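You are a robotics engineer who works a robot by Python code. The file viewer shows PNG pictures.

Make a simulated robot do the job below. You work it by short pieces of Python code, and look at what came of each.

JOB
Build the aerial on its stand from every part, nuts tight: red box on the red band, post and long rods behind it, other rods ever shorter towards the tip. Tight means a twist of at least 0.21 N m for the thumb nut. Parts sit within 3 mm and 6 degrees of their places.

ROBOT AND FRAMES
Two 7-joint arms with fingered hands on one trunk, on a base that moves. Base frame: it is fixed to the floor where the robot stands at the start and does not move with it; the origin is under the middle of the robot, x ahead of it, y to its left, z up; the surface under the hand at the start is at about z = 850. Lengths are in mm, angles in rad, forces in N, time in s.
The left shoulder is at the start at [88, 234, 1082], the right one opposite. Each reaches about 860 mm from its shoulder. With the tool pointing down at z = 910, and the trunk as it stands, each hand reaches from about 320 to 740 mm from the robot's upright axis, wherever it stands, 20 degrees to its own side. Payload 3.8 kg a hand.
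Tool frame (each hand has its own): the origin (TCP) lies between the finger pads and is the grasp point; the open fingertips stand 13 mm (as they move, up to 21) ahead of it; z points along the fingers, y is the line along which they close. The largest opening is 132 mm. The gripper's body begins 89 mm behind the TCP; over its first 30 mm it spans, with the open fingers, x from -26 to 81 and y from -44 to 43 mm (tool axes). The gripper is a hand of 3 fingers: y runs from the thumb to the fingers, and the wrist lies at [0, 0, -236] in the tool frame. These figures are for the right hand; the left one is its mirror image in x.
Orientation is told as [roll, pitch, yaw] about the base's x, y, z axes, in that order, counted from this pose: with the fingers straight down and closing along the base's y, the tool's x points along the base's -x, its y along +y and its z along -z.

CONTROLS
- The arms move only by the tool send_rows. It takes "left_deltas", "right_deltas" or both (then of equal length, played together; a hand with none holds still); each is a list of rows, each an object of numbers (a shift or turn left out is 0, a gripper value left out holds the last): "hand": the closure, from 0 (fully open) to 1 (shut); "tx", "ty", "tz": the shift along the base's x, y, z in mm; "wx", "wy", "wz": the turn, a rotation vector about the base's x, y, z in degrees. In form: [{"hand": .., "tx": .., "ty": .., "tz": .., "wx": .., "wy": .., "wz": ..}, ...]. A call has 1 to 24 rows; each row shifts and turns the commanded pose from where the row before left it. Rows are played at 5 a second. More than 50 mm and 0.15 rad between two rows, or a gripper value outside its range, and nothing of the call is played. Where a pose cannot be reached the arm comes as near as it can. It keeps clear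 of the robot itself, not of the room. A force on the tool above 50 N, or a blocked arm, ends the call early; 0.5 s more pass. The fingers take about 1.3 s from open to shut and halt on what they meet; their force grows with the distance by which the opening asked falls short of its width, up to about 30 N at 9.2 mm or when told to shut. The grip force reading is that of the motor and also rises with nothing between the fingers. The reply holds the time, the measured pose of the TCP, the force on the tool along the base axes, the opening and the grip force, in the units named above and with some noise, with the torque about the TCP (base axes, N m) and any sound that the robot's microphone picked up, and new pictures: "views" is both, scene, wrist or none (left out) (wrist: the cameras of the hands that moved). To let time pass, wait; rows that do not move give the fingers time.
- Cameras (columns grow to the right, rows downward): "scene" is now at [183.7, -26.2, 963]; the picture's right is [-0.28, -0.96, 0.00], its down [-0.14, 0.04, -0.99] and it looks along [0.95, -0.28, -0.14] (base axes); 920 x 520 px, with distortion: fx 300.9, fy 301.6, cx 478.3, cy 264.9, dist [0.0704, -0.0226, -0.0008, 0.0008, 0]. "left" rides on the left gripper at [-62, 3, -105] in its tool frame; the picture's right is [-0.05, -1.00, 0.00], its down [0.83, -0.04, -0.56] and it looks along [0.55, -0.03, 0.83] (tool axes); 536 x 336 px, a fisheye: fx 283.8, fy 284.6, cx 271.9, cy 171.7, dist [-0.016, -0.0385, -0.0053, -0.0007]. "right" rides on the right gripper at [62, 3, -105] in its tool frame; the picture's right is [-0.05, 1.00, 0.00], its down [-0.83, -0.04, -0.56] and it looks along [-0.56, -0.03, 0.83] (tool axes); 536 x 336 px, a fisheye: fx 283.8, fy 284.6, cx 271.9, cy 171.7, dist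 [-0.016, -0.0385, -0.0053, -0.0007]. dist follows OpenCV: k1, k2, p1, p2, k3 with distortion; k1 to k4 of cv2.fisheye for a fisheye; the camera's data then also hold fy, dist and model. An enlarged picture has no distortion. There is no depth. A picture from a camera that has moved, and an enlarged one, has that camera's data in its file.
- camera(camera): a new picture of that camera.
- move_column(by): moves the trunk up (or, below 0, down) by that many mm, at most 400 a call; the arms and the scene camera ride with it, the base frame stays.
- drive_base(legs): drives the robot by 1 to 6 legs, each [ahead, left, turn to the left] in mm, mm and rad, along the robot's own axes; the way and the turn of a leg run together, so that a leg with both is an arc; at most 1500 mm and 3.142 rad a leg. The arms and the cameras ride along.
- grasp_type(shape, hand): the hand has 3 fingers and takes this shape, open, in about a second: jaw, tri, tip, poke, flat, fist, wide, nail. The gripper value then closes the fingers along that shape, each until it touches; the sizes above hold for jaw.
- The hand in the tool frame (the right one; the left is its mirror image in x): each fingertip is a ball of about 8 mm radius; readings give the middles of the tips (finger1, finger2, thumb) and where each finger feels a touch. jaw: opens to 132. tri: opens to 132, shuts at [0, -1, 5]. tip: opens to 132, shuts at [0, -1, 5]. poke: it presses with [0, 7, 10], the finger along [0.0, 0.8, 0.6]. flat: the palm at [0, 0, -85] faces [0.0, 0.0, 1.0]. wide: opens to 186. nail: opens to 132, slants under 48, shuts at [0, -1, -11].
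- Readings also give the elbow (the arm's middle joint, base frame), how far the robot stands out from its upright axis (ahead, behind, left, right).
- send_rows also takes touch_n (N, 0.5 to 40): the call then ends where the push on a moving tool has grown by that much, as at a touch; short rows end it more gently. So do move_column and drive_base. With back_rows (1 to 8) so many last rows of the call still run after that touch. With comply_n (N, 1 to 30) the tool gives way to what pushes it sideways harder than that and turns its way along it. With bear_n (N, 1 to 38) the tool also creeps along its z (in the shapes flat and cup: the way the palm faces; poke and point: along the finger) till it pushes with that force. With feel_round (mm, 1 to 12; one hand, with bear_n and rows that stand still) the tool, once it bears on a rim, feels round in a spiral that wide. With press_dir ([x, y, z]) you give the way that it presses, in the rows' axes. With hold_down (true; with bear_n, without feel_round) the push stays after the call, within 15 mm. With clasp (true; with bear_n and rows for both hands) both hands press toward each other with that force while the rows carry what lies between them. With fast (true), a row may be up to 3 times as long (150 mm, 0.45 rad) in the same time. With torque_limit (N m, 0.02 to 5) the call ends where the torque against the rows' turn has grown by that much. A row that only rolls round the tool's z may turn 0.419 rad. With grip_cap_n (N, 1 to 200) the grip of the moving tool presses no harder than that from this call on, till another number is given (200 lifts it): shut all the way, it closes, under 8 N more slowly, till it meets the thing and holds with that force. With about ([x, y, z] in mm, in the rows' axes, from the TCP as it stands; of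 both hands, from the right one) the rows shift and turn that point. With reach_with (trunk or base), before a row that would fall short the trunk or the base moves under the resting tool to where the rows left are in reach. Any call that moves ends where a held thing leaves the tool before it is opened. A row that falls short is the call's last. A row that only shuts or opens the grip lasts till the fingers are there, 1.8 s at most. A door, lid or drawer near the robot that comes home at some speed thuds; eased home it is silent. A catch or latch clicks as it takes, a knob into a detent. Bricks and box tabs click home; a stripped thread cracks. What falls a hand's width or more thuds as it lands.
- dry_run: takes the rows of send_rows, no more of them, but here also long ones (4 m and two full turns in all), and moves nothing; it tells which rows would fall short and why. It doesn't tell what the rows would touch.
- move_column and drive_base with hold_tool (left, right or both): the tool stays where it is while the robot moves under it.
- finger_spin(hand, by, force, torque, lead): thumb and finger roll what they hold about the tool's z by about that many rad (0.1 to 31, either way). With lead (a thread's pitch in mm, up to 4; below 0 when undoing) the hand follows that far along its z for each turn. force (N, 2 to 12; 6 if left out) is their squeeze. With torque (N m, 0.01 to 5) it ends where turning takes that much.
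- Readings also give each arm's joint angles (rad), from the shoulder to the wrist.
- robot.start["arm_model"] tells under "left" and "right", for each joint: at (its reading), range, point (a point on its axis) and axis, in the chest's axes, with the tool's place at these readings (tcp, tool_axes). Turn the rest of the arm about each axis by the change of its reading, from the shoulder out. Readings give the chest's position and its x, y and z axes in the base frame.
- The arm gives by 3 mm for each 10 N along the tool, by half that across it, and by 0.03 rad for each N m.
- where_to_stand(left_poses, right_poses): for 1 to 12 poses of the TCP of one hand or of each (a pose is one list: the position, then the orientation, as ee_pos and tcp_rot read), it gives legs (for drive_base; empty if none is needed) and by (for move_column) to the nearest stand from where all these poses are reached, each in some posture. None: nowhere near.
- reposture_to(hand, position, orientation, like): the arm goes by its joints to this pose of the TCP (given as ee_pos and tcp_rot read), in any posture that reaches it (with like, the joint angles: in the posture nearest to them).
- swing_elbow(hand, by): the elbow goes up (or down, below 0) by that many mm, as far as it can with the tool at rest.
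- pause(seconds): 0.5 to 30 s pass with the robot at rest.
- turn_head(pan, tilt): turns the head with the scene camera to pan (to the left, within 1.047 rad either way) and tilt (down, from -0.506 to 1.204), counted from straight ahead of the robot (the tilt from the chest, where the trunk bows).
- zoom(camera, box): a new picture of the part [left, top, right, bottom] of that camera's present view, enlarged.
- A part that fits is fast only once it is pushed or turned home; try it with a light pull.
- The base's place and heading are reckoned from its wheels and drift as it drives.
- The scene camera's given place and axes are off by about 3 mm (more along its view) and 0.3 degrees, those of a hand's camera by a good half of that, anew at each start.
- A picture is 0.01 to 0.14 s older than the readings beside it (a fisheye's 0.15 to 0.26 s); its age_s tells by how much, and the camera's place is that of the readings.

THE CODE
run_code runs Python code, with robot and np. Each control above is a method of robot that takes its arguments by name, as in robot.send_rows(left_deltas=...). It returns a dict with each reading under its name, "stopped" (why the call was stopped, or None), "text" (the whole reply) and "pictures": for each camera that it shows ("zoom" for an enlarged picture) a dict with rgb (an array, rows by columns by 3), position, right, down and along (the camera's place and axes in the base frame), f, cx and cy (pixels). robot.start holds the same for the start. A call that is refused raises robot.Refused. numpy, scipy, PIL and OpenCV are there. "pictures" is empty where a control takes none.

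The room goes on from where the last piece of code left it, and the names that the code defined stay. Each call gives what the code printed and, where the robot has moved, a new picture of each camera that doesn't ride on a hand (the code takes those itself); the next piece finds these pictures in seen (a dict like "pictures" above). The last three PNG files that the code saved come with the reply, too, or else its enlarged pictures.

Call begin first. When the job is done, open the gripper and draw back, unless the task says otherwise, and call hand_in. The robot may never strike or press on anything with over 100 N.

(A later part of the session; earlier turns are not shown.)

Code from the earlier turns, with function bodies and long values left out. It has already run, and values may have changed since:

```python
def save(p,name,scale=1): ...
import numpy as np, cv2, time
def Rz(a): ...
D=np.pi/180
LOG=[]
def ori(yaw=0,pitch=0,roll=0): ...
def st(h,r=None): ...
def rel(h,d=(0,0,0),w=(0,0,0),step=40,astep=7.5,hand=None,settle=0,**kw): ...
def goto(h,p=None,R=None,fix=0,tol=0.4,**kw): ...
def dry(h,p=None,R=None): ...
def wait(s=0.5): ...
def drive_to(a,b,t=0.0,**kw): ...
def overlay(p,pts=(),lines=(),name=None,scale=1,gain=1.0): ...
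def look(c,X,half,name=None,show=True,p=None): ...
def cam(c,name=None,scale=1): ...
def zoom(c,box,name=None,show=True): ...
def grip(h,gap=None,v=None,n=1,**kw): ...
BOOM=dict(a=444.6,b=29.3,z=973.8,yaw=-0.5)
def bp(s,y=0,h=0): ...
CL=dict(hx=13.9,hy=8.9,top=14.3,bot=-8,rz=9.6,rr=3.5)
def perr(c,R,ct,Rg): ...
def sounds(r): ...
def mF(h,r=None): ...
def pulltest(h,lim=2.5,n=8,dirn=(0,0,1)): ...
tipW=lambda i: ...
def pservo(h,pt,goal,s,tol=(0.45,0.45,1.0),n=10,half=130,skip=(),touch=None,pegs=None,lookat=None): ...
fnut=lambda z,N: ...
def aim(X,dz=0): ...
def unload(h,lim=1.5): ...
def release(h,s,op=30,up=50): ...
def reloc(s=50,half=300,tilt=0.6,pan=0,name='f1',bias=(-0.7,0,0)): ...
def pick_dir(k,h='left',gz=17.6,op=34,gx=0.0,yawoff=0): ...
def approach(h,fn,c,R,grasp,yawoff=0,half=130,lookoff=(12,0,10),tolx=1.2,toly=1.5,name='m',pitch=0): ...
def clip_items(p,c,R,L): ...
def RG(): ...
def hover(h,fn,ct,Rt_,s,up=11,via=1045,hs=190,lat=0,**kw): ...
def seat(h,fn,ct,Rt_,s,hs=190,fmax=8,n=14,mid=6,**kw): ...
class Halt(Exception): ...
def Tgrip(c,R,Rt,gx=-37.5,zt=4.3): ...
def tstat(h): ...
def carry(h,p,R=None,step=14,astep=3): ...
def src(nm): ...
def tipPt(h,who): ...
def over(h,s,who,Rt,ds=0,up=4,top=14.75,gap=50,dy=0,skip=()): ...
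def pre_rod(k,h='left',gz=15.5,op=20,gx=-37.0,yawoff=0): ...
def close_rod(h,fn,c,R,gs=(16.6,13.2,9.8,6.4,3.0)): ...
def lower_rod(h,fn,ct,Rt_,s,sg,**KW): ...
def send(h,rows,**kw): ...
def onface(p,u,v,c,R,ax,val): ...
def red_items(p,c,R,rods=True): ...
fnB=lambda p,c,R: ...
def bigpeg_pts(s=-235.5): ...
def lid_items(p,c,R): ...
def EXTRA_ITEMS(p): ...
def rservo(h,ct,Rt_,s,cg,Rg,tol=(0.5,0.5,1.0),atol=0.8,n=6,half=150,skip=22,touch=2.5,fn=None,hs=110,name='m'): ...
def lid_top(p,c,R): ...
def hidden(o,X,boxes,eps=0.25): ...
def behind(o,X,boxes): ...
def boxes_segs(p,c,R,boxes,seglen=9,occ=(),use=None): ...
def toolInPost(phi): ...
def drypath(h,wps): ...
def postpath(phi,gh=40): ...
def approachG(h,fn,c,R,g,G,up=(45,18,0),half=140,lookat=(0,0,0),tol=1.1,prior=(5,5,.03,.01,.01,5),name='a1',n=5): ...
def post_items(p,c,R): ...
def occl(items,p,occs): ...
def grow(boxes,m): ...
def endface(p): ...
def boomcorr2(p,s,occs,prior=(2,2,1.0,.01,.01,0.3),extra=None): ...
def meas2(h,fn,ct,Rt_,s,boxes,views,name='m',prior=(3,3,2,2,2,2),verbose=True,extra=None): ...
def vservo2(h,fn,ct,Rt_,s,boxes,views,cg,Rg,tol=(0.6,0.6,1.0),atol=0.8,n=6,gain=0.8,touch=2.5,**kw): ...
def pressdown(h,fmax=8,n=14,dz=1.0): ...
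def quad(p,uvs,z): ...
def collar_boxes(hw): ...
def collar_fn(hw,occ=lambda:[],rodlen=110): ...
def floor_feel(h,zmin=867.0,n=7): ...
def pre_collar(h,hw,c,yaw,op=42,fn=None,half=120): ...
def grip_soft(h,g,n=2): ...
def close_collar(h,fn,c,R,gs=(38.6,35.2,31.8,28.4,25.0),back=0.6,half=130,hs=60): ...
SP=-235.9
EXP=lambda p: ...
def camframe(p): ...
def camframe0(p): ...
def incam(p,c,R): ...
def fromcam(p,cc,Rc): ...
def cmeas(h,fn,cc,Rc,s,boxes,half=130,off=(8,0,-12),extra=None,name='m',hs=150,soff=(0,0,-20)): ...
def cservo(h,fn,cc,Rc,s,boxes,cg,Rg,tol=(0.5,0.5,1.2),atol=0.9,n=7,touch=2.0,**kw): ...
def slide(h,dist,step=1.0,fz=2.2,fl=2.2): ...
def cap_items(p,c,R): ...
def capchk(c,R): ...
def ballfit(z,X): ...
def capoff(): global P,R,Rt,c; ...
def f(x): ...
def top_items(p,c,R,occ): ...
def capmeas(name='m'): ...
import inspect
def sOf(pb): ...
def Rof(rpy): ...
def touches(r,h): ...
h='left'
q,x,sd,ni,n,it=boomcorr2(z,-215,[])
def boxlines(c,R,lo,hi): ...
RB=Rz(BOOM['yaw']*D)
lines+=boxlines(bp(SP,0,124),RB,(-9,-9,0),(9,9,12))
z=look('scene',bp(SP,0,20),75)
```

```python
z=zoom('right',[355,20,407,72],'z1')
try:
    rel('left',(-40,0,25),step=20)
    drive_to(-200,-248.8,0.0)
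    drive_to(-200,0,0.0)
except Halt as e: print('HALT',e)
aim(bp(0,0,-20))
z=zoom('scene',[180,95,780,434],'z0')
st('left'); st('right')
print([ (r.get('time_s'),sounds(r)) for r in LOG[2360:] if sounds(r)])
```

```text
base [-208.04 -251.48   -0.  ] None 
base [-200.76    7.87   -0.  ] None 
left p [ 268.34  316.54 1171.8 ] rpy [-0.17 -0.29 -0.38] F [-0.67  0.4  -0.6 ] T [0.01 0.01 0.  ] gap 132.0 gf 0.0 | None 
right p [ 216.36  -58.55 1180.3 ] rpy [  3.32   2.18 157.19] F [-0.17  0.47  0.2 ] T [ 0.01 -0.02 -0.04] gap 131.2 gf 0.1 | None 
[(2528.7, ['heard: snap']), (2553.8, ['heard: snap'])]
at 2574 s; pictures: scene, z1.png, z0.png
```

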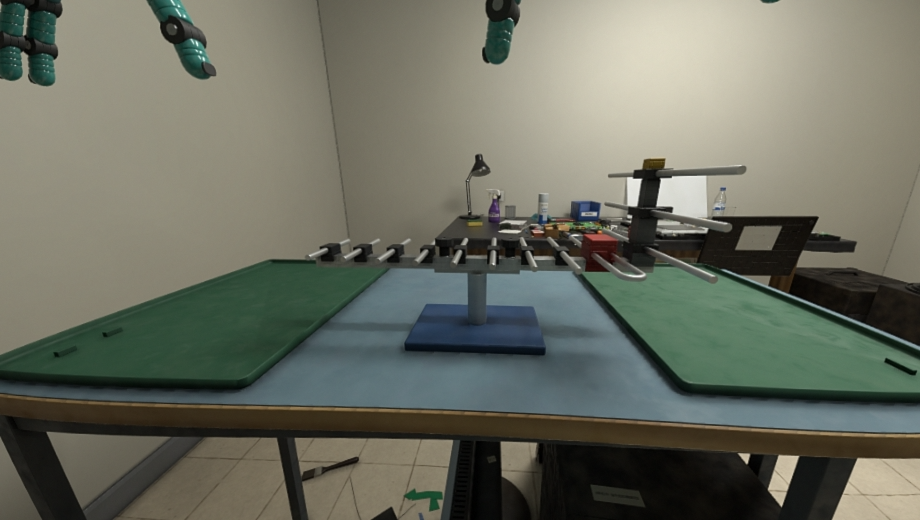

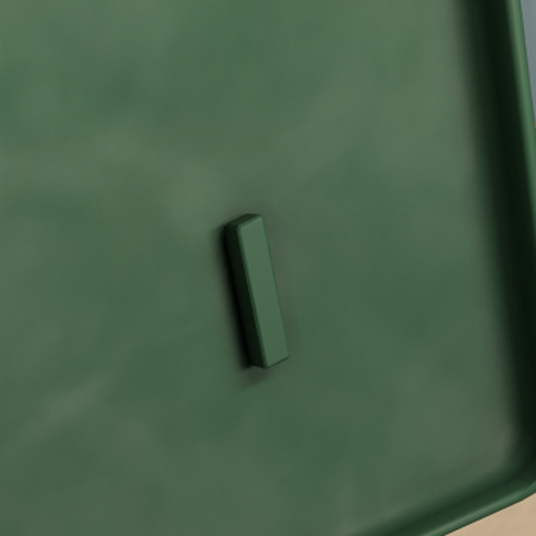

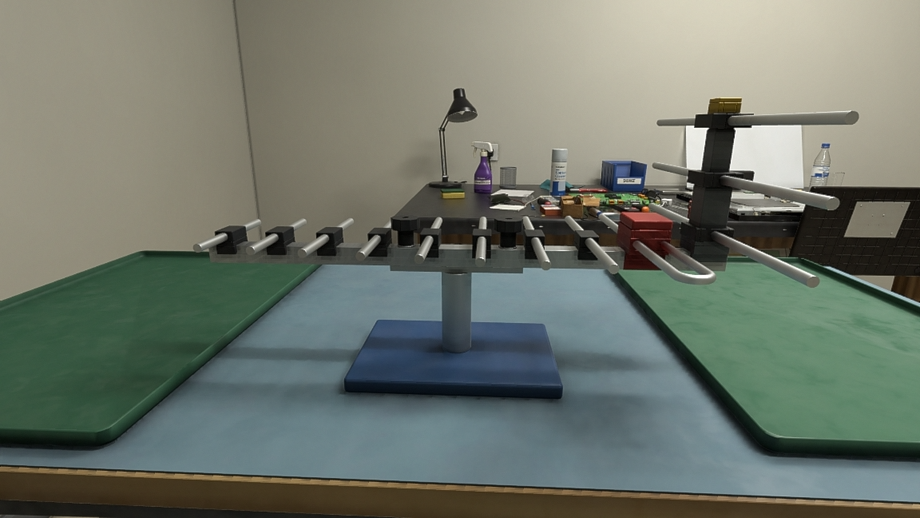

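```python
r=wait(3); print(sounds(r))
z=look('scene',bp(0,0,5),60); overlay(z,name='z0',gain=1.7)
z=look('scene',bp(-205,0,50),105); overlay(z,name='z1',gain=1.7)
z=look('scene',bp(160,0,5),65); overlay(z,name='z2',gain=1.7)
```

```text
[]
at 2577 s; pictures: scene, z0.png, z1.png, z2.png
```

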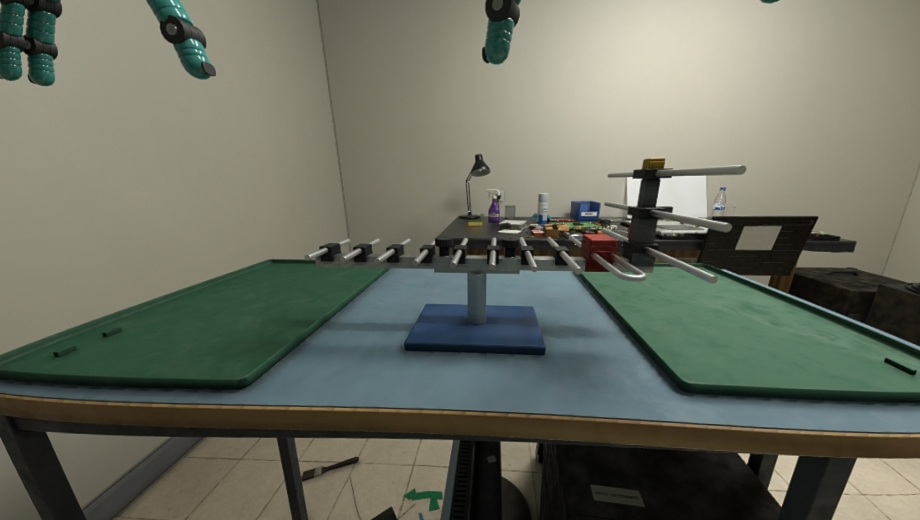

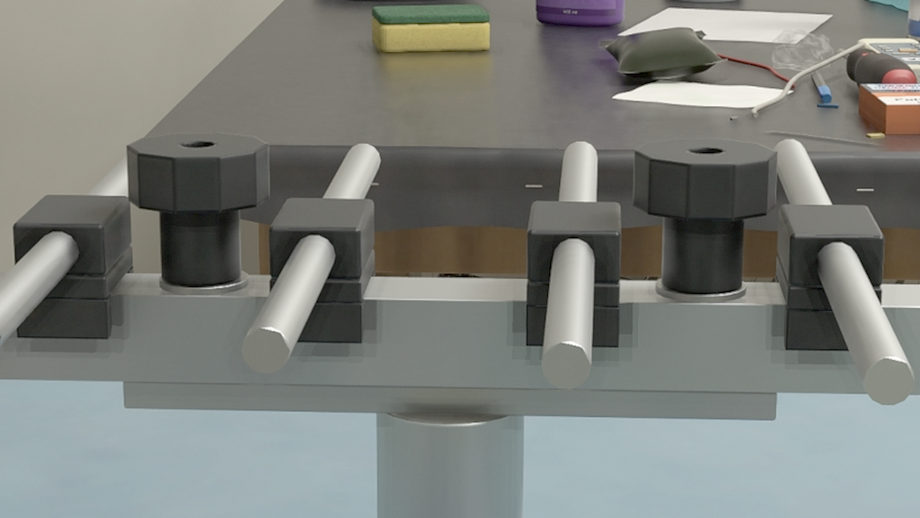

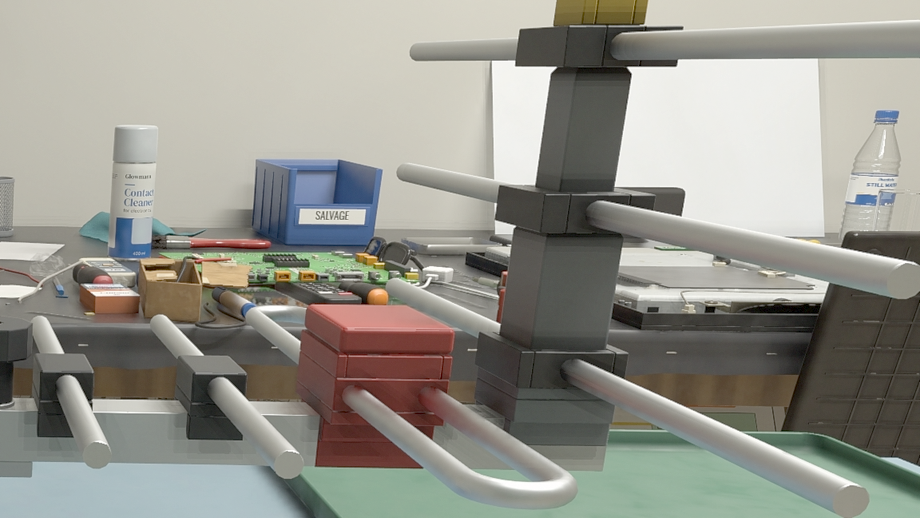

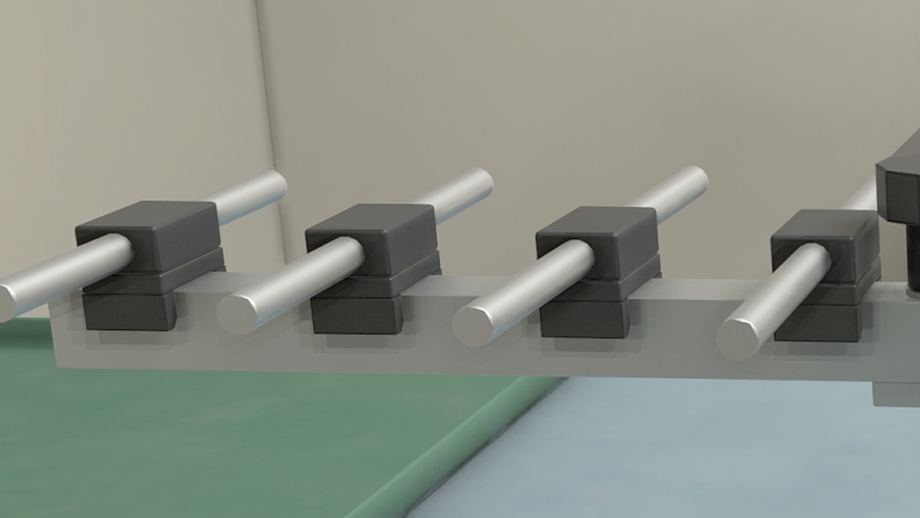

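Request:
hand_in()

```text
Handed in.
```

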